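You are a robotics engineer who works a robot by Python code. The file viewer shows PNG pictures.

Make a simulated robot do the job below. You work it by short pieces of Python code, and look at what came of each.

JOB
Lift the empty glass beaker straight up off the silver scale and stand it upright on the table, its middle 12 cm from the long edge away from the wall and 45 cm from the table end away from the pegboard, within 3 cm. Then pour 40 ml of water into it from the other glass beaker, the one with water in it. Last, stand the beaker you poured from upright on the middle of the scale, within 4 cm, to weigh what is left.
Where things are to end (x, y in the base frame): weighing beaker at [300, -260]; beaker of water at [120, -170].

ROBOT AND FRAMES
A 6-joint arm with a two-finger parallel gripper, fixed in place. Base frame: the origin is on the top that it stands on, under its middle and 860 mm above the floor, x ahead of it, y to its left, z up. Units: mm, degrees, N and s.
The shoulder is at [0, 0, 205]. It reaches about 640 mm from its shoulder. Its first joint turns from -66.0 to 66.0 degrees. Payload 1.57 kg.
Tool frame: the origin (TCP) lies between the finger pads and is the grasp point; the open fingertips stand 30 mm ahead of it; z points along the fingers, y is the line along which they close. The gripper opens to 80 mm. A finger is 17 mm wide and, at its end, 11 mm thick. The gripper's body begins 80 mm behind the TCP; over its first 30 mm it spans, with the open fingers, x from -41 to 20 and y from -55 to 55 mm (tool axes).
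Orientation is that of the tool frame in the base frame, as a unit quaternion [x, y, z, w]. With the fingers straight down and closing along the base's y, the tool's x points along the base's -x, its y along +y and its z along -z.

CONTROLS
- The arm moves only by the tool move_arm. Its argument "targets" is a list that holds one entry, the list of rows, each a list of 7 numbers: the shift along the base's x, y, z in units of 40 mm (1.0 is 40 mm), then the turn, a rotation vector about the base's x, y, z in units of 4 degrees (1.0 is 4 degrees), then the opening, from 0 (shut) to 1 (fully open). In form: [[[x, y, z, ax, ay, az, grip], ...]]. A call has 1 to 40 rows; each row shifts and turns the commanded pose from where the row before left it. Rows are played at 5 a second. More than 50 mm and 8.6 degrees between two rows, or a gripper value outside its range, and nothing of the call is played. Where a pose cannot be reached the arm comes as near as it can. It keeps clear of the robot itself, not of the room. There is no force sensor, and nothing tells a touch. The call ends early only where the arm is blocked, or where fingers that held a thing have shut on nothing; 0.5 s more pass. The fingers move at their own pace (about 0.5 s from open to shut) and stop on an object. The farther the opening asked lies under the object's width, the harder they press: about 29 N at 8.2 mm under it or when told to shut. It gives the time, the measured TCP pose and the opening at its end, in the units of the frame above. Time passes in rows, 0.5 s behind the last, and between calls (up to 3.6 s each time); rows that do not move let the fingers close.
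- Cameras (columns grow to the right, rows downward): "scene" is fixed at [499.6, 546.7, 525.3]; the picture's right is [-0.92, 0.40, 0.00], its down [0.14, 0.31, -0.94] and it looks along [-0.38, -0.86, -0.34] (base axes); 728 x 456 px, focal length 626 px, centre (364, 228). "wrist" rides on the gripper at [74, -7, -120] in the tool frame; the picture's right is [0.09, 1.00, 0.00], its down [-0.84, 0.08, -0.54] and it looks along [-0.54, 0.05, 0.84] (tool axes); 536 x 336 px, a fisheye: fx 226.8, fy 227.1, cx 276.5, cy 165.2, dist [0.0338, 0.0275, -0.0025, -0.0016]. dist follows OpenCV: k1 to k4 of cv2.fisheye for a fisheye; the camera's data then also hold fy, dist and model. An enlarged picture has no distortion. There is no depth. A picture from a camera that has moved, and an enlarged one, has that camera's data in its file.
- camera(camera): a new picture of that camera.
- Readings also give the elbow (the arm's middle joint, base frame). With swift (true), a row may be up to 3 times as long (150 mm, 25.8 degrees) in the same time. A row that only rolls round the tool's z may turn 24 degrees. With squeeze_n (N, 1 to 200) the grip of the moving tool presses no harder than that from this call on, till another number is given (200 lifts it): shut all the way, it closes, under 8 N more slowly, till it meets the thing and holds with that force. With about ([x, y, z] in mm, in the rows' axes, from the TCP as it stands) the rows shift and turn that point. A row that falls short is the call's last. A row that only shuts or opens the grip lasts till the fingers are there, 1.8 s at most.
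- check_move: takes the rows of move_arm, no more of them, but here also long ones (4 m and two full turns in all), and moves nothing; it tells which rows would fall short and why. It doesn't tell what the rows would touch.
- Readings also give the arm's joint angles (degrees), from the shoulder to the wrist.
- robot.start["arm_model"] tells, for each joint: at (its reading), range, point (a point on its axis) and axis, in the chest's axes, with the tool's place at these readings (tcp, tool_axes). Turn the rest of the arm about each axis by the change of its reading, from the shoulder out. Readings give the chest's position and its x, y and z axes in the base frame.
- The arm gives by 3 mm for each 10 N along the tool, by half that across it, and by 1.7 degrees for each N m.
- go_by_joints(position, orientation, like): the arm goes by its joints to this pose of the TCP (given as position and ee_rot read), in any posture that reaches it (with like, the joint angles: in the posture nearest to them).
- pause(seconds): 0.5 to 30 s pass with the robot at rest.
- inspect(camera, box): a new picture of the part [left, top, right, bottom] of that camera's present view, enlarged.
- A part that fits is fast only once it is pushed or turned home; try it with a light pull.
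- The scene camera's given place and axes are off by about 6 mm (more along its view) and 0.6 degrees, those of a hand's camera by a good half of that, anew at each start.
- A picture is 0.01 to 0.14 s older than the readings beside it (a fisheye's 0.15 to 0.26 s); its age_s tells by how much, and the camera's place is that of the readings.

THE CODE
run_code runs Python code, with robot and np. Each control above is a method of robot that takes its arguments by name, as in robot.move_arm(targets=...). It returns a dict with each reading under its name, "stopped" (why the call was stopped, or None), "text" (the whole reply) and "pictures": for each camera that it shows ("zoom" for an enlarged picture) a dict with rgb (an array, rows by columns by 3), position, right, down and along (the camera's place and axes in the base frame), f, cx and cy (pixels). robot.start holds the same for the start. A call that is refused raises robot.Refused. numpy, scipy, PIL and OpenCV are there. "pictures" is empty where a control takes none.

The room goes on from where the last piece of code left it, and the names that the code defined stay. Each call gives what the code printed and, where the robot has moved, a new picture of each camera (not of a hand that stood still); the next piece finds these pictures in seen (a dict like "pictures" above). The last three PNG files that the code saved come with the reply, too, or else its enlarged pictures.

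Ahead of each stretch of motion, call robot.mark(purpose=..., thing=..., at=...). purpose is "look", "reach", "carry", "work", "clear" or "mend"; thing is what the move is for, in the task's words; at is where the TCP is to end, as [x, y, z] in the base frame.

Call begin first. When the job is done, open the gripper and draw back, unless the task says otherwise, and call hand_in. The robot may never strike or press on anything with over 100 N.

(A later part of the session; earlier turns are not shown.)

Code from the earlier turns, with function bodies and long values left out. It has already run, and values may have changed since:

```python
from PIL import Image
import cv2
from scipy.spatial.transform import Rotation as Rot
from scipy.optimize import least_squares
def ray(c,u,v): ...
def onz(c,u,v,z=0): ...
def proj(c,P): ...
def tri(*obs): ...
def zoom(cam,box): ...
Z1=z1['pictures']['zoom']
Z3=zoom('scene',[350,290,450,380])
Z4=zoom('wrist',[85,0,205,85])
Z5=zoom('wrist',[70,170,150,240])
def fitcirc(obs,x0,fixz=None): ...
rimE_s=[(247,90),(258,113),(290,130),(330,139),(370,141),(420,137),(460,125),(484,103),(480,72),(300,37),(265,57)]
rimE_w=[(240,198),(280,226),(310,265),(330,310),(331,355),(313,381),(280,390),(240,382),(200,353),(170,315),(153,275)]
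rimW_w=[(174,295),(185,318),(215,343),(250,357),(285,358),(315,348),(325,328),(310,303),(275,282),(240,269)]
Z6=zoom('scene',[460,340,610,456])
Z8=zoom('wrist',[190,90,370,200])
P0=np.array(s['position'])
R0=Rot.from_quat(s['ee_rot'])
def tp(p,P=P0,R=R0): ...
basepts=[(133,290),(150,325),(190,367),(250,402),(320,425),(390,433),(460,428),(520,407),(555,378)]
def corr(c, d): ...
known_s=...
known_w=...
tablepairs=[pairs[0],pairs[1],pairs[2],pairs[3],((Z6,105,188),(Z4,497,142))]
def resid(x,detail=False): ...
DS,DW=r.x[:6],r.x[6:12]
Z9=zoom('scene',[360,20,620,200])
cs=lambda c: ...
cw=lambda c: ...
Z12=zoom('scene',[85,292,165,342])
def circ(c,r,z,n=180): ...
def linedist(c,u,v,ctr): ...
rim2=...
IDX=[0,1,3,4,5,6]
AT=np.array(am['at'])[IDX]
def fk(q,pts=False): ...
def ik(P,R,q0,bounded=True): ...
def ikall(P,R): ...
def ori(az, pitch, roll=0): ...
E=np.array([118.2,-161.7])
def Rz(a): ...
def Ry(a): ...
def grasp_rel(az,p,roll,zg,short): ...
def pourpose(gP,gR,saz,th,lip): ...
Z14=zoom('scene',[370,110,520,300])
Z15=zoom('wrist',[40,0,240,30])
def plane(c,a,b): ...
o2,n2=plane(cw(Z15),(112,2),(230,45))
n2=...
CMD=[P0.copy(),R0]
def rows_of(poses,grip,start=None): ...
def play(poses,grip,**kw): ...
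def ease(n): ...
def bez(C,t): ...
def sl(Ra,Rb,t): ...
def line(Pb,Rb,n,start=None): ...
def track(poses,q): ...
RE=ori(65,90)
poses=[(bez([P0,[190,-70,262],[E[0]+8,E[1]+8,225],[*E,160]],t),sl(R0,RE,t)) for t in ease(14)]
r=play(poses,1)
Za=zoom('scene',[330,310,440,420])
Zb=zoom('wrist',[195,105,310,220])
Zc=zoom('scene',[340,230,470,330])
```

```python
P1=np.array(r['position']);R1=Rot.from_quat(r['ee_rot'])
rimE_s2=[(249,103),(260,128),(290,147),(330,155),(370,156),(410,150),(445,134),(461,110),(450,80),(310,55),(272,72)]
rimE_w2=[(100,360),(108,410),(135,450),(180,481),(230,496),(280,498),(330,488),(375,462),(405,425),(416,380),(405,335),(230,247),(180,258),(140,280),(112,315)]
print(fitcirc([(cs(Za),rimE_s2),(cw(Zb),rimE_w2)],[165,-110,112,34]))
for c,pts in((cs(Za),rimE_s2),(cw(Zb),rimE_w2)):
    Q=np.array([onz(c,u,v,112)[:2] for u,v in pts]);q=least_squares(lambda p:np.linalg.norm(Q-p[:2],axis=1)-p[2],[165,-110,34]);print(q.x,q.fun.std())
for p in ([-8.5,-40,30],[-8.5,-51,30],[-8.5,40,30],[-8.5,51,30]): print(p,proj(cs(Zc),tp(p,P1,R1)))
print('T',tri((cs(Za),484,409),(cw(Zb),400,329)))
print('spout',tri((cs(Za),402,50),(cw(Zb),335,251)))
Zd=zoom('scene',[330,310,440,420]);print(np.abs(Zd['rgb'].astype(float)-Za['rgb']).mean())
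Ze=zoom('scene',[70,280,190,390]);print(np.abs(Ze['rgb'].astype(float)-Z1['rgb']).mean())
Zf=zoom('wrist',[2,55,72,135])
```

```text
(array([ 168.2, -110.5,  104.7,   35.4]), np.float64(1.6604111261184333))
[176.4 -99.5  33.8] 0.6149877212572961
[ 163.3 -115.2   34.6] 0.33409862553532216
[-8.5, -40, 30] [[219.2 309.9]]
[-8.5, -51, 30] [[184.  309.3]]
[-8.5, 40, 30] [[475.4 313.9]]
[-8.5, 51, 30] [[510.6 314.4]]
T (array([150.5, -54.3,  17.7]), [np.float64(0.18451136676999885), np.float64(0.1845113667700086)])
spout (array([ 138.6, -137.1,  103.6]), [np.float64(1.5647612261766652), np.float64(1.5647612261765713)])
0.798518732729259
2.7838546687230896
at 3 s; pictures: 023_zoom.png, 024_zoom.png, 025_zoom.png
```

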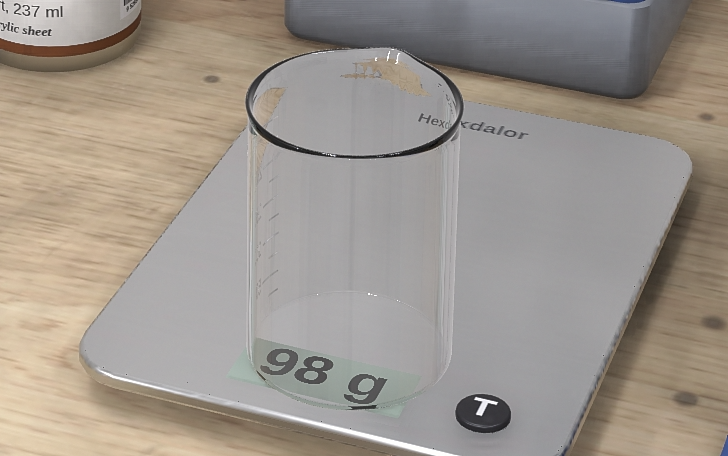

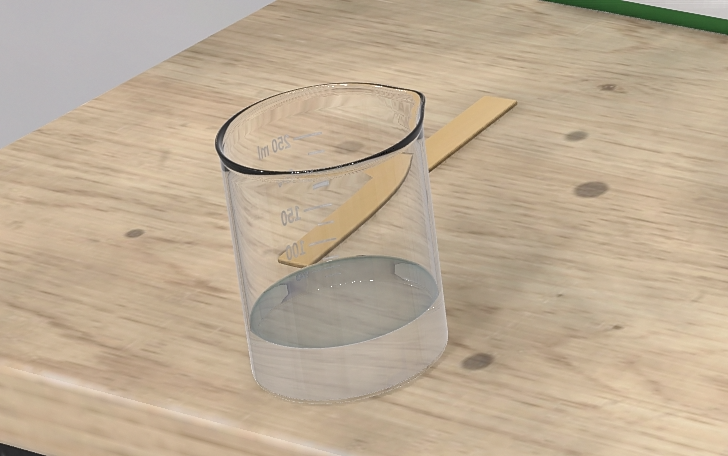

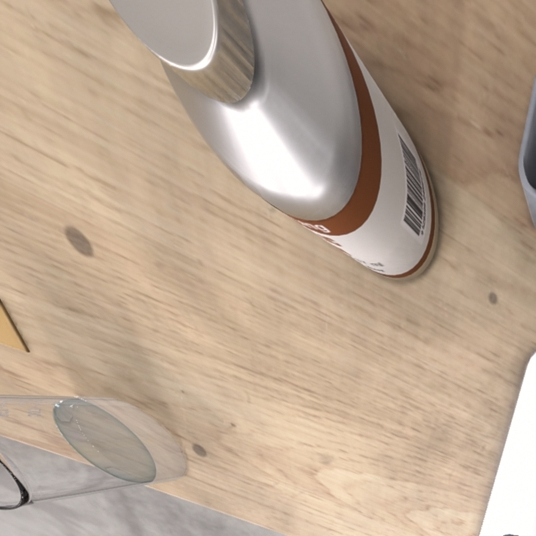

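```python
Zg=zoom('wrist',[270,0,400,130])
print({a:b for a,b in Zf.items() if a!='rgb'})
for nm,uv in (('k1',(199,450)),('k2',(79,240)),('k4',(493,298))): print(nm,onz(cw(Zf),*uv))
for a,b in tablepairs: print(onz(cs(a[0]),*a[1:]),onz(cw(b[0]),*b[1:]), proj(cw(Zg),onz(cs(a[0]),*a[1:])))
print(proj(cw(Zg),onz(cs(Z6),79,260)))
```

```text
{'position': array([  91.9, -232.2,  281.8]), 'right': array([-0.9,  0.3, -0. ]), 'down': array([0.3, 0.8, 0.5]), 'along': array([ 0.2,  0.5, -0.8]), 'f': 272.1, 'cx': 583.4, 'cy': 583.4, 'age_s': 0.191}
k1 [ 443.3 -326.3    0. ]
k2 [ 382.5 -442.2    0. ]
k4 [ 131.  -320.9    0. ]
[ 448.  -323.1    0. ] [ 448.5 -322.7    0. ] [[-906.5  325.3]]
[ 388.4 -437.8    0. ] [ 388.2 -438.1    0. ] [[-1194.8  -171.8]]
[ 386.5 -488.7    0. ] [ 386.6 -489.2    0. ] [[-1458.1  -470.7]]
[ 135.3 -315.1    0. ] [ 135.2 -315.9   -0. ] [[-185.8  -30.4]]
[ 41.  -86.6   0. ] [ 41.2 -86.4   0. ] [[256.2 528.7]]
[[201.1 609.8]]
at 3 s; pictures: 026_zoom.png
```

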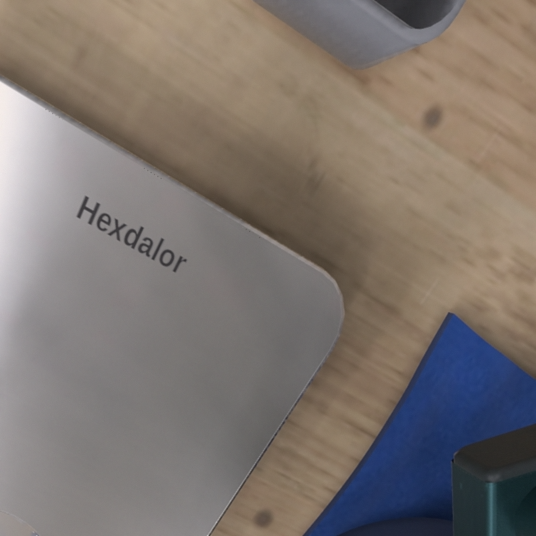

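```python
# views: 's' scene, ints wrist views
feat=[ # (z known?, obs)
 (0,[('s',Z1,477,361),(0,Z5,389,142),(1,Zf,199,450)]),
 (0,[('s',Z1,591,189),(0,Z5,129,38),(1,Zf,79,240)]),
 (0,[('s',Z1,576,135),(0,Z5,27,28)]),
 (0,[('s',Z3,102,198),(0,Z4,121,312),(1,Zf,493,298)]),
 (0,[('s',Z6,105,188),(0,Z4,497,142),(1,Zg,263,518)]),
 (0,[('s',Z3,706,244),(0,Z15,319,179),(1,Zg,433,118)]),
 (None,[('s',Za,485,408),(0,Z8,85,4),(1,Zb,400,329)]),
 (None,[('s',Za,402,50),(1,Zb,335,251)]),
 (None,[('s',Z3,408,31),(0,Z4,146,203)]),
 (None,[('s',Z12,537,97),(0,Z5,192,265)]),
 (None,[('s',Za,511,134),(0,Z4,253,152),(1,Zg,169,261)]),
]
known=[('s',c,P,uv,0) for c,P,uv in known_s]+[('s',Zc,tp(p,P1,R1),uv,1) for p,uv in (([-8.5,-40,30],(219,315)),([-8.5,-51,30],(184,314)),([-8.5,40,30],(476,320)),([-8.5,51,30],(511,320)))]
rims=[[('s',Z3,rimE_s),(0,Z4,rimE_w)],[('s',Z12,rim2),(0,Z5,rimW_w)],[('s',Za,rimE_s2),(1,Zb,rimE_w2)]]
rim0=[[118,-162],[489,-344],[168,-110]];rimz=[0,1,0]
NV=2
def camv(x,v,c):
    return corr(c,x[:6]) if v=='s' else corr(c,x[6:12]+x[16+6*v:22+6*v])
def resid2(x):
    ds,dw=x[:6],x[6:12];out=[]
    out+=list(ds/np.array([4,4,7,.45,.45,.45]));out+=list(dw/np.array([2.5,2.5,4,.3,.3,.3]))
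    for v in range(NV): out+=list(x[16+6*v:22+6*v]/np.array([.6,.6,.6,.15,.15,.15]))
    for v,c,P,uv,_ in known: out+=list((proj(corr(c,ds),P)[0]-uv)/c['f']*np.linalg.norm(P-c['position'])/1.2)
    for c,P,uv in known_w: out+=list((proj(corr(c,dw),P)[0]-uv)/c['f']*np.linalg.norm(P-c['position'])/0.8)
    for z,obs in feat:
        O=[(camv(x,v,c),u,w) for v,c,u,w in obs];p,e=tri(*O)
        for c,u,w in O:
            o,d=ray(c,u,w);out+=list(np.cross(p-o,d)/0.6)
        if z is not None: out.append((p[2]-z)/0.7)
    c=corr(Z6,ds)
    out+=[(np.linalg.norm(onz(c,u,v,1)[:2])-x[12])/1.0 for u,v in basepts]
    b=16+6*NV
    for i,obs in enumerate(rims):
        for v,c,pts in obs:
            c=camv(x,v,c);out+=[(np.linalg.norm(onz(c,u,w,x[13+rimz[i]])[:2]-x[b+2*i:b+2*i+2])-x[15])/1.0 for u,w in pts]
    return np.array(out)
x0=np.r_[DS,DW,72,108,94,34,np.zeros(6*NV),np.ravel(rim0)]
fit=least_squares(resid2,x0,loss='soft_l1',f_scale=2);X=fit.x
np.set_printoptions(precision=2)
print(X[:6],X[6:12],X[12:16],X[16:16+6*NV],X[16+6*NV:],fit.cost);print(fit.fun)
print('sd',np.sqrt(np.diag(np.linalg.inv(fit.jac.T@fit.jac))))
for z,obs in feat: print(tri(*[(camv(X,v,c),u,w) for v,c,u,w in obs])[0])
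```

```text
[  0.25   1.14 -12.04   0.06   0.75  -0.05] [-0.1  -1.38 -3.86 -0.02 -0.13  0.29] [ 72.51 107.69  95.2   35.13] [-0.82 -0.25 -0.51  0.02 -0.22  0.02 -0.81  1.15  0.17 -0.16 -0.13  0.03] [ 114.1  -170.49  488.07 -351.14  170.17 -109.56] 80.05563657324284
[ 0.06  0.28 -1.72  0.13  1.67 -0.1  -0.04 -0.55 -0.97 -0.07 -0.44  0.98 -1.37 -0.42 -0.85  0.11 -1.47  0.11 -1.36  1.91  0.28 -1.07 -0.85  0.23
 -0.09 -0.09 -0.27 -0.24 -0.55 -0.25 -0.15 -0.12  0.15 -0.3  -0.26  0.07 -0.31  0.22 -0.53 -0.44 -0.47 -0.33  2.08 -0.55  1.9   0.15  0.18 -0.48
 -0.05 -0.64  0.14 -0.06  0.09 -0.1   0.21 -0.29  0.05 -0.25  0.15  0.94 -0.49 -0.08  0.27  0.03  0.1  -0.1   0.33  0.32  0.11 -0.31 -0.33 -0.02
  0.11  0.3   0.17 -0.02  0.23  0.25  0.1  -0.34 -0.01  0.35 -0.32 -0.26 -0.77  0.2  -0.94  0.32 -0.66  0.52 -0.5   0.83 -0.17  0.57 -0.06 -0.13
 -0.12  0.22 -0.65  0.72 -0.17  0.15 -0.03  0.37  0.79 -0.11 -1.1   0.51  0.78 -1.3  -0.11  1.34 -0.33 -0.47 -2.25 -1.65 -0.16 -0.34  0.69  0.31
  0.59  0.41  0.27  0.04 -0.34 -0.33 -0.21  0.2   0.22  0.02 -0.06 -0.18 -0.14 -0.02  0.63 -0.56  0.28 -1.1   0.63 -0.25  0.69 -0.16 -0.11  0.54
  0.14  0.25  0.03 -0.14 -0.79 -0.64 -0.13  0.71 -1.68 -0.74 -1.25 -2.13 -2.86 -2.   -0.48  0.39  1.4   2.08 -1.13 -1.43 -0.49  0.11  1.78  2.93
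  2.65  1.6   1.61  0.23 -0.88 -1.78 -0.53  0.4   0.72 -0.27 -1.13 -0.93 -0.63 -0.46 -0.47 -0.72 -0.06 -0.78 -1.47 -0.9  -0.15  1.93  2.29 -1.04
 -1.54  0.51  1.42 -0.19  0.47  0.4   1.57  2.23  0.95  0.18 -0.12 -0.65 -1.52 -1.66 -1.46 -1.71 -0.59 -0.51 -0.14  0.01 -0.14 -0.18  0.29  0.64
  1.32  2.06  2.49  2.46  1.96  1.43  0.34]
sd [1.75 1.48 2.29 0.1  0.13 0.1  0.65 0.6  0.99 0.16 0.17 0.16 0.71 0.42 0.75 0.2  0.67 0.56 0.6  0.12 0.13 0.11 0.61 0.74 0.55 0.15 0.13 0.11 0.74
 1.04 1.44 1.86 0.68 0.77]
[ 446.98 -328.54    0.66]
[ 386.42 -445.75   -0.22]
[ 384.44 -497.09    0.16]
[ 132.26 -321.7    -0.66]
[ 39.02 -88.97  -0.09]
[ -39.35 -212.54   -0.77]
[151.69 -53.81  20.39]
[ 139.95 -136.42  105.98]
[  87.58 -192.76  110.93]
[ 452.41 -363.46   95.51]
[  56.32 -204.61   18.24]
at 3 s; pictures: none, as the robot has not moved
```

```python
r=robot.pause(seconds=0.5);print(r['text'])
Za2=zoom('scene',[330,310,440,420])
Zb2=zoom('wrist',[195,105,310,220])
print(np.abs(Za2['rgb'].astype(float)-Za['rgb']).mean(),np.abs(Zb2['rgb'].astype(float)-Zb['rgb']).mean())
print({a:b for a,b in Zb2.items() if a!='rgb'});print({a:b for a,b in Zb.items() if a!='rgb'})
```

```text
t: 4.0
position: [117.8, -161.3, 159.7]
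ee_rot: [-0.537, 0.844, -0.001, 0.001]
opening: 80.0
joint angles: [42.3, -3.4, 0.0, 117.9, 0.1, 65.3, -107.2]
elbow: [7.6, -7.2, 436.0]
chest position: [0.1, 1.1, 204.6]
chest axes: [[1.0, 0.0, 0.0], [0.0, 1.0, 0.0], [0.0, 0.0, 1.0]]
0.8180989332305122 9.546262391401203
{'position': array([  91.9, -232.1,  281.9]), 'right': array([-0.94,  0.34, -0.  ]), 'down': array([0.28, 0.79, 0.54]), 'along': array([ 0.19,  0.51, -0.84]), 'f': 997.8, 'cx': 382.6, 'cy': 280.7, 'age_s': 0.168}
{'position': array([  91.9, -232.2,  281.8]), 'right': array([-0.94,  0.34, -0.  ]), 'down': array([0.28, 0.79, 0.54]), 'along': array([ 0.19,  0.51, -0.84]), 'f': 997.8, 'cx': 382.6, 'cy': 280.7, 'age_s': 0.191}
at 4 s; pictures: scene, wrist, 028_zoom.png, 029_zoom.png
```

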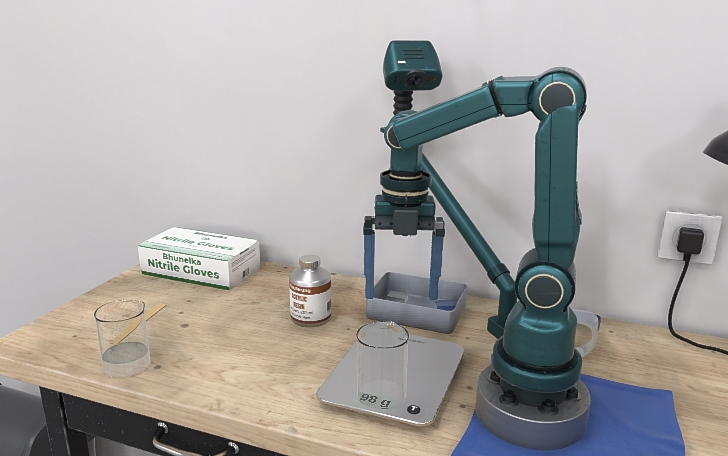

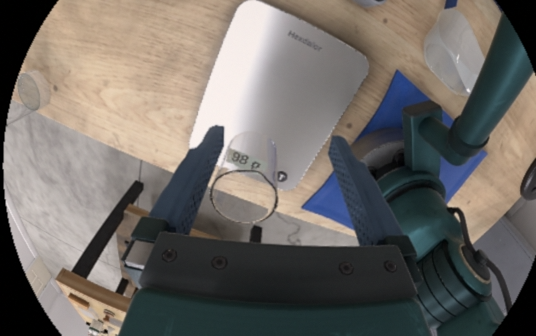

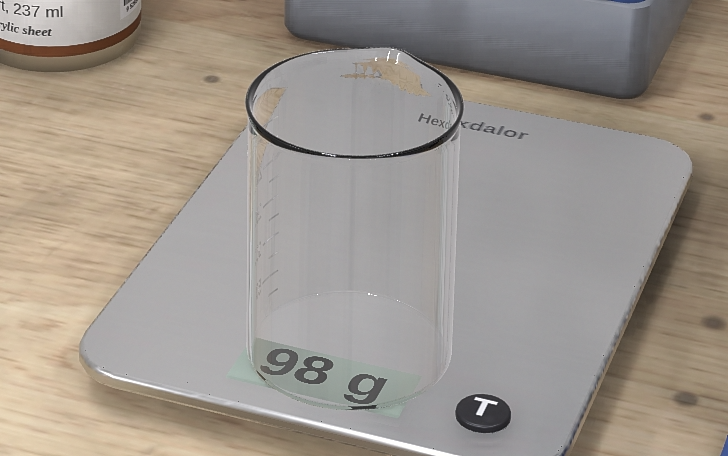

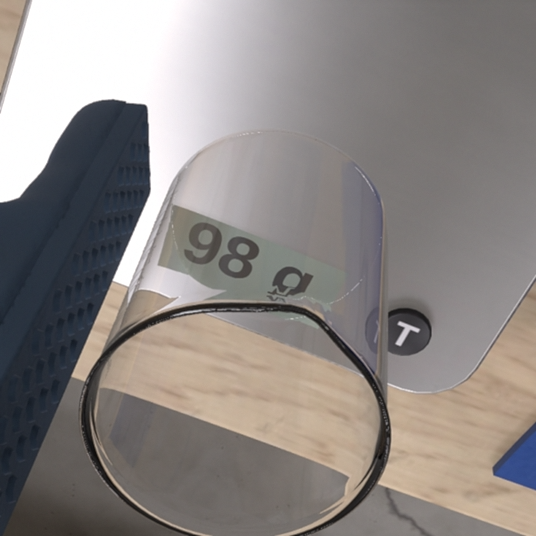

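```python
Zb3=zoom('wrist',[190,120,300,230])
rimE_w3=[(84,410),(90,450),(110,485),(150,517),(190,533),(320,527),(360,500),(384,460),(387,420),(372,378),(220,305),(170,314),(125,337),(96,370)]
feat[7]=(None,[('s',Za,402,50),(1,Zb2,314,313)])
feat[6]=(None,[('s',Za,485,408),(0,Z8,85,4),(1,Zb2,406,332)])
rims[2][1]=(1,Zb2,rimE_w3)
x0[-2:]=[176,-100]
fit=least_squares(resid2,x0,loss='soft_l1',f_scale=2);X=fit.x
print(X[:6],X[6:12],X[12:16],X[16:16+6*NV],X[16+6*NV:],fit.cost)
for z,obs in feat: print(tri(*[(camv(X,v,c),u,w) for v,c,u,w in obs]))
for z in (110,112,114):
  for c,pts in((camv(X,'s',Za),rimE_s2),(camv(X,1,Zb2),rimE_w3)):
    Q=np.array([onz(c,u,v,z)[:2] for u,v in pts]);q=least_squares(lambda p:np.linalg.norm(Q-p[:2],axis=1)-p[2],[165,-110,34]);print(z,q.x,q.fun.std())
```

```text
[ -0.04   2.21 -12.81   0.13   0.73  -0.23] [ 1.25 -1.25 -1.96  0.11 -0.37  0.05] [ 71.96 111.93  94.83  34.68] [-0.32 -0.09 -0.4   0.08 -0.13  0.03 -0.2   0.63  0.24 -0.16 -0.07 -0.03] [ 116.71 -164.85  488.8  -349.31  175.3  -102.12] 30.05004449121956
(array([ 447.41, -327.37,    0.26]), [np.float64(0.11042233604702102), np.float64(0.23492038460267586), np.float64(0.23338021765235958)])
(array([ 387.15, -444.86,   -0.35]), [np.float64(0.09971156491715344), np.float64(0.13654734179561623), np.float64(0.22772692516215481)])
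(array([ 385.24, -495.86,    0.3 ]), [np.float64(0.09605060664623916), np.float64(0.09605060664623218)])
(array([ 132.54, -321.03,   -0.23]), [np.float64(0.058065584454602436), np.float64(0.1681934119314891), np.float64(0.12642716411417712)])
(array([ 38.77, -89.51,  -0.58]), [np.float64(0.22155962434270068), np.float64(0.2866039166986823), np.float64(0.1389211510382769)])
(array([ -38.8 , -212.67,   -0.29]), [np.float64(0.09329300283569106), np.float64(0.09334264910370228), np.float64(0.06147395030834894)])
(array([150.75, -53.33,  20.28]), [np.float64(0.10320267463066908), np.float64(0.2219942146294005), np.float64(0.15964013065952354)])
(array([ 145.86, -127.09,  111.96]), [np.float64(0.22743905186201827), np.float64(0.22743905186200214)])
(array([  88.63, -191.15,  112.  ]), [np.float64(0.03952397039720355), np.float64(0.03952397039713929)])
(array([ 453.17, -361.77,   95.19]), [np.float64(0.05438547400980234), np.float64(0.05438547400978618)])
(array([  56.49, -204.53,   18.49]), [np.float64(0.33725040352176083), np.float64(0.34521512238800456), np.float64(0.36542858322939914)])
110 [ 173.86 -104.84   34.3 ] 0.5903981546031163
110 [ 176.29 -100.68   35.14] 0.3580066885418164
112 [ 175.44 -101.66   34.14] 0.5875704631153841
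112 [ 175.3  -102.21   34.73] 0.35386803640195047
114 [177.03 -98.48  33.97] 0.584742771627891
114 [ 174.31 -103.74   34.32] 0.3497293842619444
at 4 s; pictures: 031_zoom.png
```

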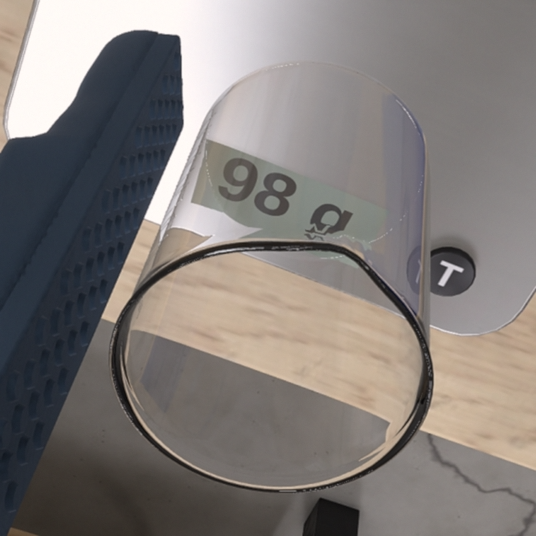

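```python
DS,DW=X[:6],X[6:12]+(X[16:22]+X[22:28])/2
np.set_printoptions(precision=1)
E=np.array([175.3,-102.1])
robot.mark(purpose='reach',thing='empty glass beaker',at=[*E,88])
poses=[(bez([CMD[0],[E[0]-3,E[1]-3,163],[*E,150]],t),RE) for t in ease(6)]
r=play(poses,1)
def overlay(c,curves,name,col=(255,0,0)):
    im=np.ascontiguousarray(c['rgb']).copy()
    for cv in curves:
        for u,v in proj(c,cv):
            if abs(u)<5000 and abs(v)<5000: cv2.circle(im,(int(round(u)),int(round(v))),1,col,-1)
    Image.fromarray(im).save(name)
Zh=zoom('wrist',[205,55,350,200])
overlay(cw(Zh),[circ(E,34.7,112,40),circ(E,34,17,40)],'o1.png')
```

```text
t: 5.5
position: [175.4, -104.1, 150.5]
ee_rot: [-0.537, 0.844, -0.001, 0.001]
opening: 80.0
joint angles: [19.1, -1.8, 0.0, 119.3, 0.0, 62.3, -84.0]
elbow: [17.1, -5.1, 433.0]
joints allow a turn about the tool's z of: [250.0, -80.0]
chest position: [0.1, 1.1, 204.6]
chest axes: [[1.0, 0.0, 0.0], [0.0, 1.0, 0.0], [0.0, 0.0, 1.0]]
stopped None err [ 0.1 -2.   0.5] [-0.  -0.2 -0.1]
at 5 s; pictures: scene, wrist, o1.png
```

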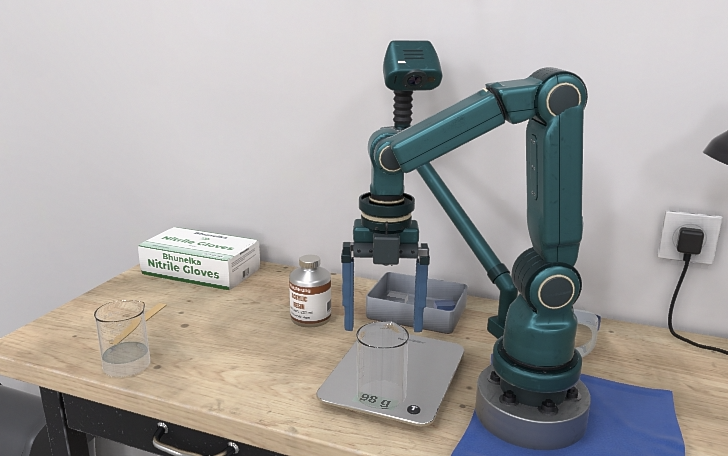

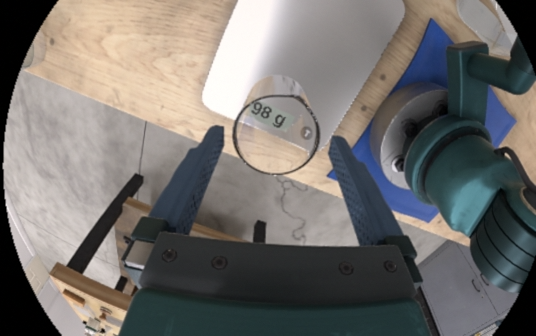

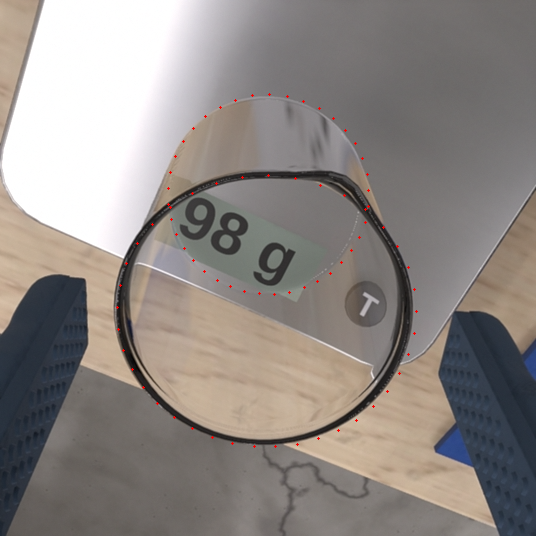

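```python
E=np.array([175.6,-102.1])
robot.mark(purpose='reach',thing='empty glass beaker',at=[*E,88])
poses=line([*E,88],RE,7);poses+= [poses[-1]]*2
r=play(poses,[1]*8+[0],squeeze_n=18)
```

```text
t: 7.9
position: [176.0, -102.5, 87.1]
ee_rot: [-0.537, 0.844, 0.0, 0.001]
opening: 69.7
joint angles: [18.9, 6.9, 0.0, 130.5, 0.0, 42.6, -83.8]
elbow: [47.4, -16.0, 425.5]
joints allow a turn about the tool's z of: [250.0, -90.0]
chest position: [0.1, 1.1, 204.6]
chest axes: [[1.0, 0.0, 0.0], [0.0, 1.0, 0.0], [0.0, 0.0, 1.0]]
stopped None err [ 0.4 -0.4 -0.9] [ 0.1 -0.1 -0.1]
at 8 s; pictures: scene, wrist
```

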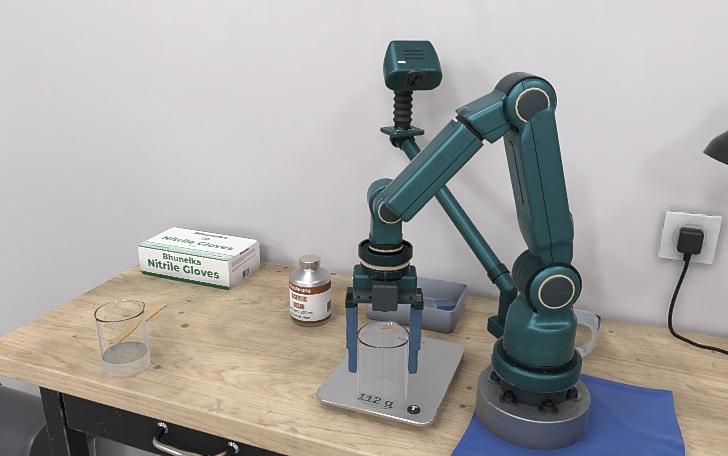

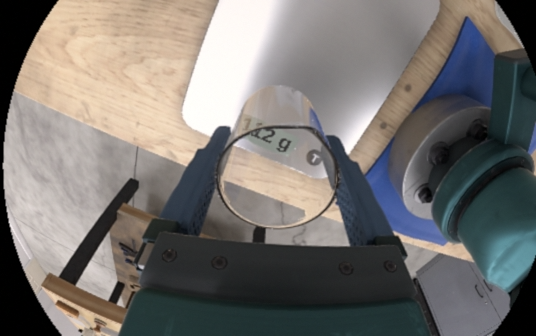

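```python
c0=onz(camv(X,0,Z5),276,397);e1=onz(camv(X,0,Z8),328,0)
u=(e1-c0)/np.linalg.norm(e1-c0);print('from table edges',c0+450*u+120*np.array([-u[1],u[0],0]))
T=np.array([299.5,-258.])
def smoothpath(way,n,rad=25):
    # polyline with rounded corners, eased by arc length
    way=[np.array(w,float) for w in way];pts=[way[0]]
    for a,b,c in zip(way,way[1:],way[2:]):
        d1=min(rad,np.linalg.norm(b-a)*.5);d2=min(rad,np.linalg.norm(c-b)*.5)
        p=b+(a-b)/np.linalg.norm(a-b)*d1;q=b+(c-b)/np.linalg.norm(c-b)*d2
        pts+=[bez([p,b,q],t) for t in np.linspace(0,1,20)]
    pts.append(way[-1]);pts=np.array(pts)
    L=np.r_[0,np.cumsum(np.linalg.norm(np.diff(pts,axis=0),axis=1))]
    return [np.array([np.interp(t*L[-1],L,pts[:,k]) for k in range(3)]) for t in ease(n)]
poses=[(p,RE) for p in smoothpath([[*E,88],[*E,170],[*T,160],[*T,76]],20,30)]
print(robot.check_move(targets=[rows_of(poses,0)])['text'])
robot.mark(purpose='carry',thing='empty glass beaker',at=[*T,70])
r=play(poses,0)
Zi=zoom('scene',[205,285,315,385])
Zj=zoom('wrist',[195,75,360,240])
```

```text
from table edges [ 298.8 -255.4    0. ]
every row is in reach
t: 12.3
position: [299.8, -257.6, 76.6]
ee_rot: [-0.536, 0.844, 0.0, 0.001]
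opening: 69.7
joint angles: [35.0, 55.9, 0.0, 47.7, 0.0, 76.4, -99.9]
elbow: [166.5, -113.3, 314.3]
joints allow a turn about the tool's z of: [270.0, -70.0]
chest position: [0.1, 1.1, 204.6]
chest axes: [[1.0, 0.0, 0.0], [0.0, 1.0, 0.0], [0.0, 0.0, 1.0]]
stopped None err [0.3 0.4 0.6] [ 0.1 -0.1 -0.2]
at 12 s; pictures: scene, wrist, 039_zoom.png, 040_zoom.png
```

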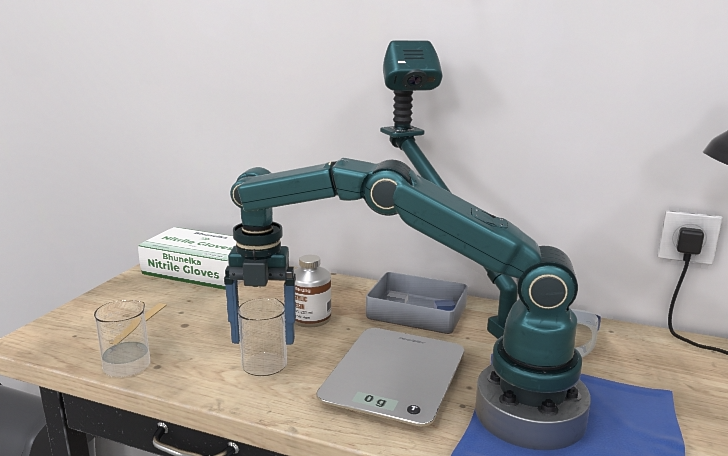

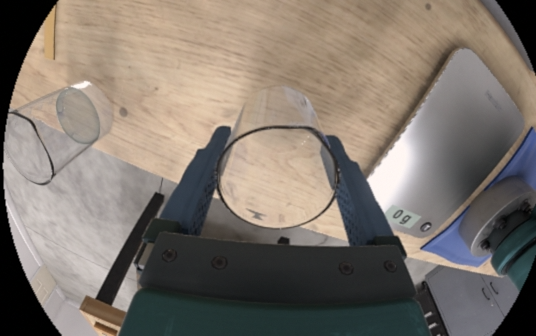

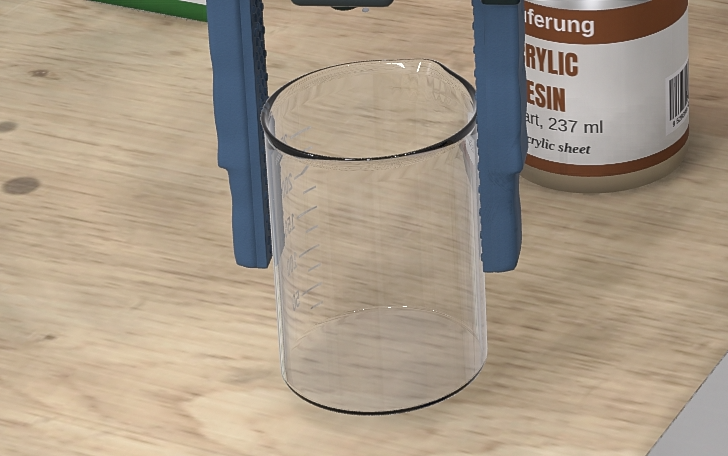

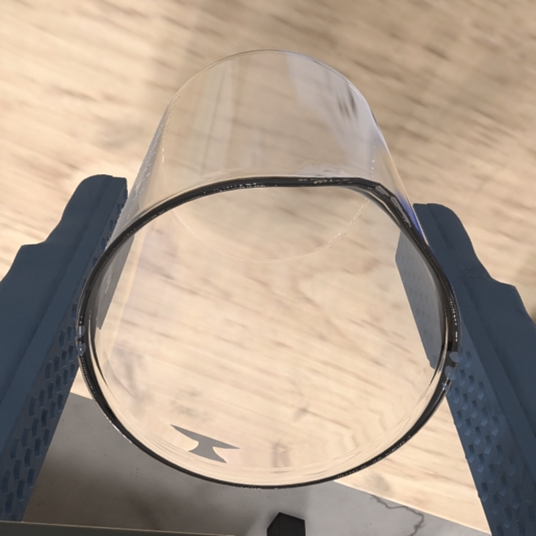

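```python
robot.mark(purpose='carry',thing='empty glass beaker',at=[*T,69.3])
poses=line([*T,69.3],RE,3)
r=play(poses,0)
Zi2=zoom('scene',[205,285,315,385])
robot.mark(purpose='clear',thing='empty glass beaker',at=[*T,150])
r=play([tuple(CMD)],1)
Zk=zoom('wrist',[4,72,125,192])
Zi3=zoom('scene',[205,285,315,385])
```

```text
t: 13.4
position: [299.9, -259.0, 68.6]
ee_rot: [-0.536, 0.844, -0.001, 0.001]
opening: 69.7
joint angles: [34.9, 56.1, 0.0, 49.3, 0.0, 74.6, -99.9]
elbow: [162.3, -114.9, 312.2]
joints allow a turn about the tool's z of: [270.0, -70.0]
chest position: [0.1, 1.1, 204.6]
chest axes: [[1.0, 0.0, 0.0], [0.0, 1.0, 0.0], [0.0, 0.0, 1.0]]
stopped None err [ 0.4 -1.  -0.7] [-0.  -0.2 -0.2]
t: 13.9
position: [299.9, -259.1, 68.7]
ee_rot: [-0.536, 0.844, -0.001, 0.001]
opening: 80.0
joint angles: [35.0, 56.1, 0.0, 49.2, 0.0, 74.6, -99.9]
elbow: [162.3, -114.9, 312.2]
joints allow a turn about the tool's z of: [270.0, -70.0]
chest position: [0.1, 1.1, 204.6]
chest axes: [[1.0, 0.0, 0.0], [0.0, 1.0, 0.0], [0.0, 0.0, 1.0]]
stopped None err [ 0.4 -1.1 -0.6] [-0.  -0.2 -0.2]
at 14 s; pictures: scene, wrist, 043_zoom.png, 045_zoom.png, 046_zoom.png
```

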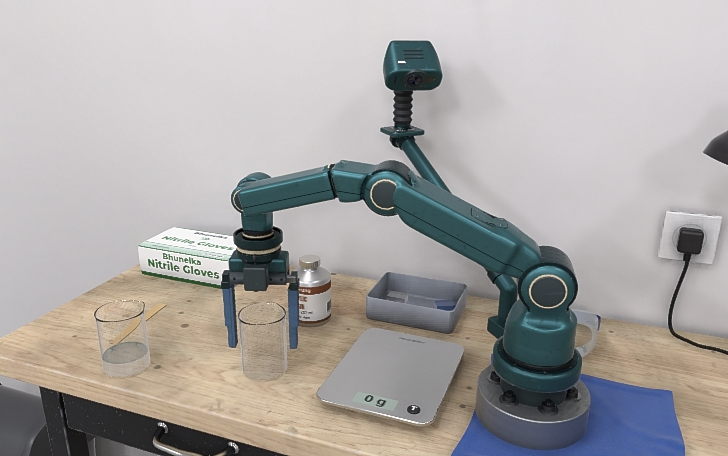

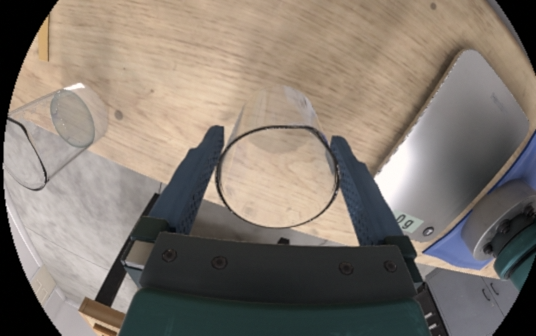

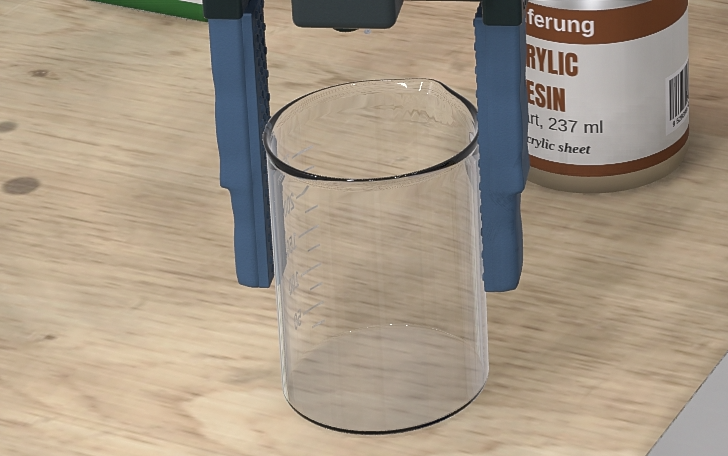

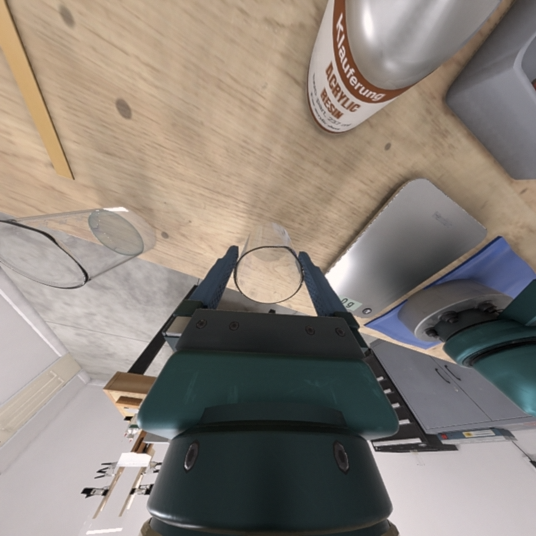

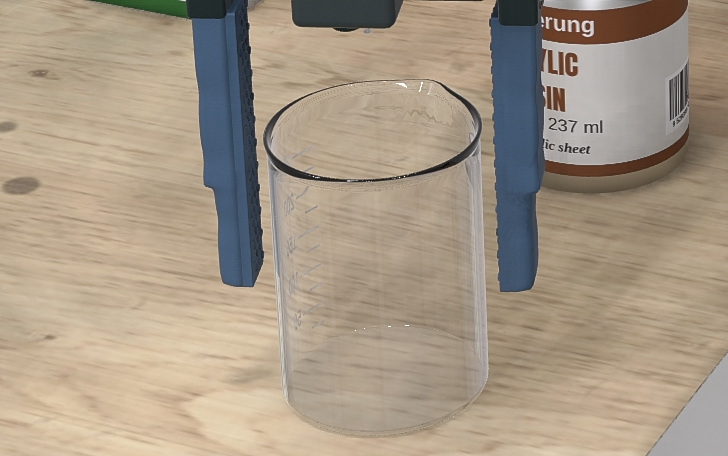

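```python
W2=seen['wrist'];P2=np.array(r['position']);R2=Rot.from_quat(r['ee_rot']);Q2=np.array(r['joint angles'])[IDX]
T=np.array([299.9,-259.0])
Zl=zoom('wrist',[10,115,60,192])
Zm=zoom('wrist',[45,80,130,152])
W=X[16+12+2:16+12+4].copy();print(W)
overlay(cw(Zl),[circ(W,34.7,95,40),circ(W,34,0,40),circ(W,32.3,23.8,40)],'o1.png')
overlay(cw(Zm),[circ(W,34.7,95,40),circ(W,34,0,40),circ(W,32.3,23.8,40),[[447.4,-327.4,0]]],'o2.png')
overlay(cs(Zi3),[circ(T,34.7,94,40),circ(T,34,0,40)],'o3.png')
```

```text
[ 488.8 -349.3]
at 14 s; pictures: o1.png, o2.png, o3.png
```

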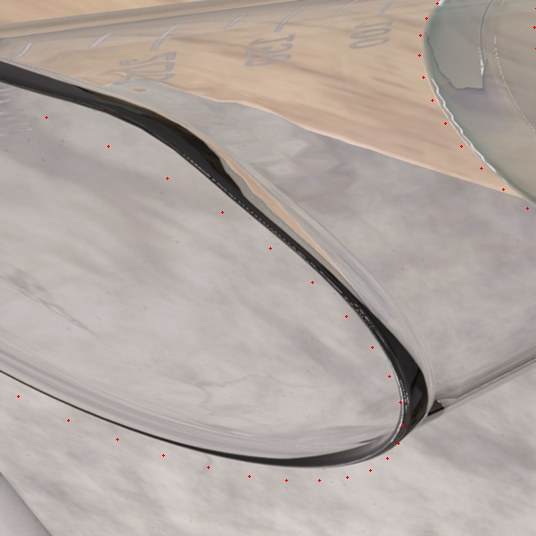

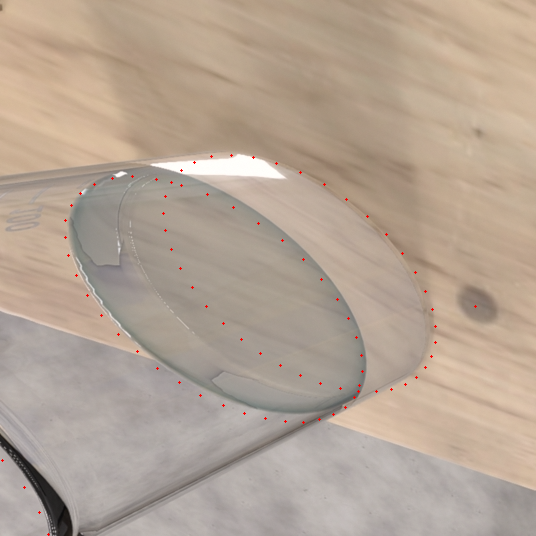

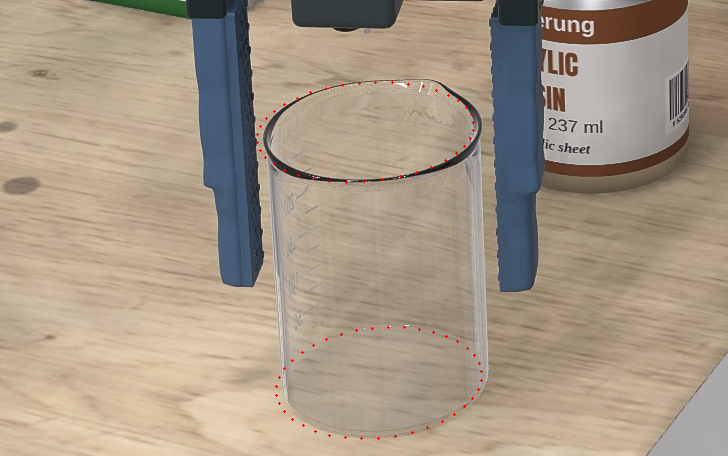

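```python
W=np.array([487.6,-350.4]);T=np.array([299.,-259.]);SP=-160.7;LIP=np.array([38.3,0,94.])
def boxpts(lo,hi,st=4):
    g=np.stack(np.meshgrid(*[np.linspace(a,b,max(2,int((b-a)/st)+1)) for a,b in zip(lo,hi)],indexing='ij'),-1).reshape(-1,3)
    m=(np.isclose(g,lo)|np.isclose(g,hi)).any(1);return g[m]
def cylpts(r,z0,z1,n=48,st=4): return np.vstack([circ([0,0],r,z,n) for z in np.arange(z0,z1+.1,st)])
def hand(w):
    return dict(fing=np.vstack([boxpts([-9,w/2,-5],[9,w/2+12,30],3),boxpts([-9,-w/2-12,-5],[9,-w/2,30],3),boxpts([-11,w/2,-80],[11,w/2+16,-3],3),boxpts([-11,-w/2-16,-80],[11,-w/2,-3],3)]),
      body=np.vstack([boxpts([-20,-56,-110],[22,56,-78]),boxpts([-43,-20,-125],[-20,20,-80]),boxpts([-25,-46,-135],[25,46,-110]),cylpts(41,-168,-128),cylpts(34,-245,-168)]),
      cam=boxpts([58,-30,-160],[108,16,-108]))
BEAK=np.vstack([cylpts(34.2,0,92,72,2),circ([0,0],35.4,93,72),[LIP]])
def sdcyl(P,c,r,h):
    a=np.hypot(P[:,0]-c[0],P[:,1]-c[1])-r;b=P[:,2]-h
    return np.hypot(np.maximum(a,0),np.maximum(b,0))+np.minimum(np.maximum(a,b),0)
OBS=dict(recv=(T,35.5,95),bottle=([176,-386],33,118),base=([0,0],75,240))
def armpts(q):
    L=fk(q,True);sh,el,j4,j5=L[1],L[2],L[3],L[4]
    q2=np.array(q,float);q2[3]+=180;m=(fk(q2,True)[4]+j5)/2
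    return np.vstack([np.linspace((sh+el)/2+(el-sh)*.2,el,6),np.linspace(el,j4,5),np.linspace(j4,m,10)])
def clear(P,R,q,w,held=None,extra={}):
    parts={k:P+R.apply(v) for k,v in hand(w).items()}
    if held is not None:
        gP,gR=held;B=R*gR.inv();parts['beak']=P+B.apply(BEAK-gP)
    A=armpts(q);out={}
    for n,o in {**OBS,**extra}.items():
        d={k:sdcyl(v,*o).min() for k,v in parts.items()};d['arm']=sdcyl(A,*o).min()-35
        k=min(d,key=d.get);out[n]=f'{k}:{d[k]:.0f}'
    d={k:v[:,2].min() for k,v in parts.items()};d['arm']=A[:,2].min()-35
    out['z']=' '.join(f'{k[0:2]}{v:.0f}' for k,v in d.items())
    return out
for az,p,zg,sh in[(-55,22,44,8),(-57,22,44,8),(-58,20,44,8),(-55,25,44,8),(-57,22,44,12)]:
    P,R,gP,gR=grasp_rel(az,p,180,zg,sh);print(az,p,zg,sh,ik(P,R,[27,78,48,-100,25,-60]),ik(P+[0,0,60],R,[27,78,48,-100,25,-60]))
PG,RG,gP,gR=grasp_rel(-56,22,180,44,9)
SAZ=-182;q=[20,52,120,-130,85,60]
for th in (60,65,70,75,80):
  for back,h in((12,113),(12,118),(16,113)):
    Pp,Rp=pourpose(gP,gR,SAZ,th,np.r_[T,h]-Rz(SAZ).apply([back,0,0]));q,e=ik(Pp,Rp,q)
    print(th,back,h,q,round(e,1),clear(Pp,Rp,q,68,(gP,gR)))
# volume kept at tilt
gx,gy=np.meshgrid(np.linspace(-32.4,32.4,400),np.linspace(-32.4,32.4,400));msk=gx**2+gy**2<=32.4**2;dA=(64.8/399)**2
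def vkeep(th,rl=32.4,zl=92):
    h=zl-(rl-gx)*np.tan(np.radians(th));return (np.clip(h,0,92)*msk).sum()*dA/1000
for th in range(62,82,1): print(th,round(vkeep(th),1),round(vkeep(th,32.4,82),1),round(vkeep(th,37,92),1))
```

```text
-55 22 44 8 (array([  29.3,   82.7,   48.3, -123.4,   28.8,  -42.8]), np.float64(3.2322068419515925e-13)) (array([  28.7,   70.8,   56.6, -116.9,   27.4,  -49.8]), np.float64(4.920895705349744e-13))
-57 22 44 8 (array([  27.8,   84.4,   45. , -116.4,   30.3,  -48.3]), np.float64(4.655285748033603e-13)) (array([  27.3,   72.2,   53.9, -110.7,   29.4,  -54.5]), np.float64(3.09262223969583e-13))
-58 20 44 8 (array([  27.3,   86.1,   43.4, -117.5,   32.7,  -46.8]), np.float64(2.756023504082702e-13)) (array([  26.9,   73.3,   53.6, -113.4,   31.9,  -51.3]), np.float64(3.5616314550832725e-13))
-55 25 44 8 (array([  28.9,   82. ,   47.1, -115. ,   26.1,  -50.9]), np.float64(1.1757403359775906e-13)) (array([  28. ,   70.7,   54.3, -106. ,   25.3,  -60.3]), np.float64(3.45139679913838e-13))
-57 22 44 12 (array([  27.8,   82.4,   48.9, -119.1,   31.2,  -45.1]), np.float64(8.25197699621974e-12)) (array([  27.2,   70.6,   56.8, -112.7,   29.9,  -52.2]), np.float64(5.157764958780038e-13))
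60 12 113 [  17.    59.1  113.  -131.1   85.7   50.9] 0.0 {'recv': 'fing:-5', 'bottle': 'beak:141', 'base': 'arm:42', 'z': 'fi72 bo61 ca137 be70 ar78'}
60 12 118 [  17.    57.9  113.6 -131.    85.3   50.5] 0.0 {'recv': 'fing:-5', 'bottle': 'beak:141', 'base': 'arm:42', 'z': 'fi77 bo66 ca142 be75 ar83'}
60 16 113 [  16.8   59.5  111.6 -130.8   85.1   50.2] 0.0 {'recv': 'fing:-2', 'bottle': 'beak:144', 'base': 'arm:42', 'z': 'fi72 bo61 ca137 be70 ar78'}
65 12 113 [  17.    59.8  112.7 -131.2   88.2   55.8] 0.0 {'recv': 'fing:-3', 'bottle': 'beak:140', 'base': 'arm:42', 'z': 'fi73 bo61 ca131 be77 ar75'}
65 12 118 [  17.    58.6  113.3 -131.1   87.8   55.3] 0.0 {'recv': 'fing:-3', 'bottle': 'beak:140', 'base': 'arm:42', 'z': 'fi78 bo66 ca136 be82 ar80'}
65 16 113 [  16.8   60.2  111.3 -130.9   87.6   55. ] 0.0 {'recv': 'fing:1', 'bottle': 'beak:143', 'base': 'arm:42', 'z': 'fi73 bo61 ca131 be77 ar75'}
70 12 113 [  17.    60.5  112.4 -131.    90.7   60.5] 0.0 {'recv': 'fing:-1', 'bottle': 'beak:139', 'base': 'arm:42', 'z': 'fi74 bo62 ca125 be85 ar72'}
70 12 118 [  17.    59.4  113.  -131.    90.3   60.1] 0.0 {'recv': 'fing:-1', 'bottle': 'beak:139', 'base': 'arm:42', 'z': 'fi79 bo67 ca130 be90 ar77'}
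70 16 113 [  16.8   60.9  111.  -130.8   90.    59.7] 0.0 {'recv': 'fing:3', 'bottle': 'beak:142', 'base': 'arm:42', 'z': 'fi74 bo62 ca125 be85 ar72'}
75 12 113 [  16.9   61.3  112.  -130.7   93.1   65.3] 0.0 {'recv': 'fing:1', 'bottle': 'beak:138', 'base': 'arm:42', 'z': 'fi75 bo63 ca119 be93 ar69'}
75 12 118 [  17.    60.1  112.5 -130.7   92.7   64.8] 0.0 {'recv': 'fing:1', 'bottle': 'beak:138', 'base': 'arm:42', 'z': 'fi80 bo68 ca124 be98 ar74'}
75 16 113 [  16.7   61.7  110.5 -130.5   92.4   64.5] 0.0 {'recv': 'fing:5', 'bottle': 'beak:141', 'base': 'arm:42', 'z': 'fi75 bo63 ca119 be93 ar69'}
80 12 113 [  16.9   62.   111.4 -130.1   95.4   70. ] 0.0 {'recv': 'fing:3', 'bottle': 'beak:136', 'base': 'arm:42', 'z': 'fi77 bo64 ca113 be101 ar66'}
80 12 118 [  16.9   60.9  112.  -130.1   95.1   69.5] 0.0 {'recv': 'fing:3', 'bottle': 'beak:137', 'base': 'arm:42', 'z': 'fi82 bo69 ca118 be106 ar71'}
80 16 113 [  16.6   62.4  110.  -129.9   94.8   69.2] 0.0 {'recv': 'fing:6', 'bottle': 'beak:139', 'base': 'arm:42', 'z': 'fi77 bo64 ca113 be101 ar66'}
62 110.1 84.9 88.1
63 104.4 80.4 82.6
64 98.8 75.9 77.2
65 93.3 71.6 71.9
66 87.9 67.3 66.7
67 82.6 63.2 61.7
68 77.4 59.1 56.8
69 72.3 55.1 52.0
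70 67.3 51.3 47.4
71 62.4 47.5 43.0
72 57.6 43.8 38.7
73 53.0 40.3 34.6
74 48.5 36.8 30.6
75 44.1 33.5 26.8
76 39.9 30.2 23.2
77 35.8 27.1 19.8
78 31.8 24.1 16.6
79 28.0 21.1 13.5
80 24.3 18.4 10.7
81 20.8 15.7 8.2
at 14 s; pictures: none, as the robot has not moved
```

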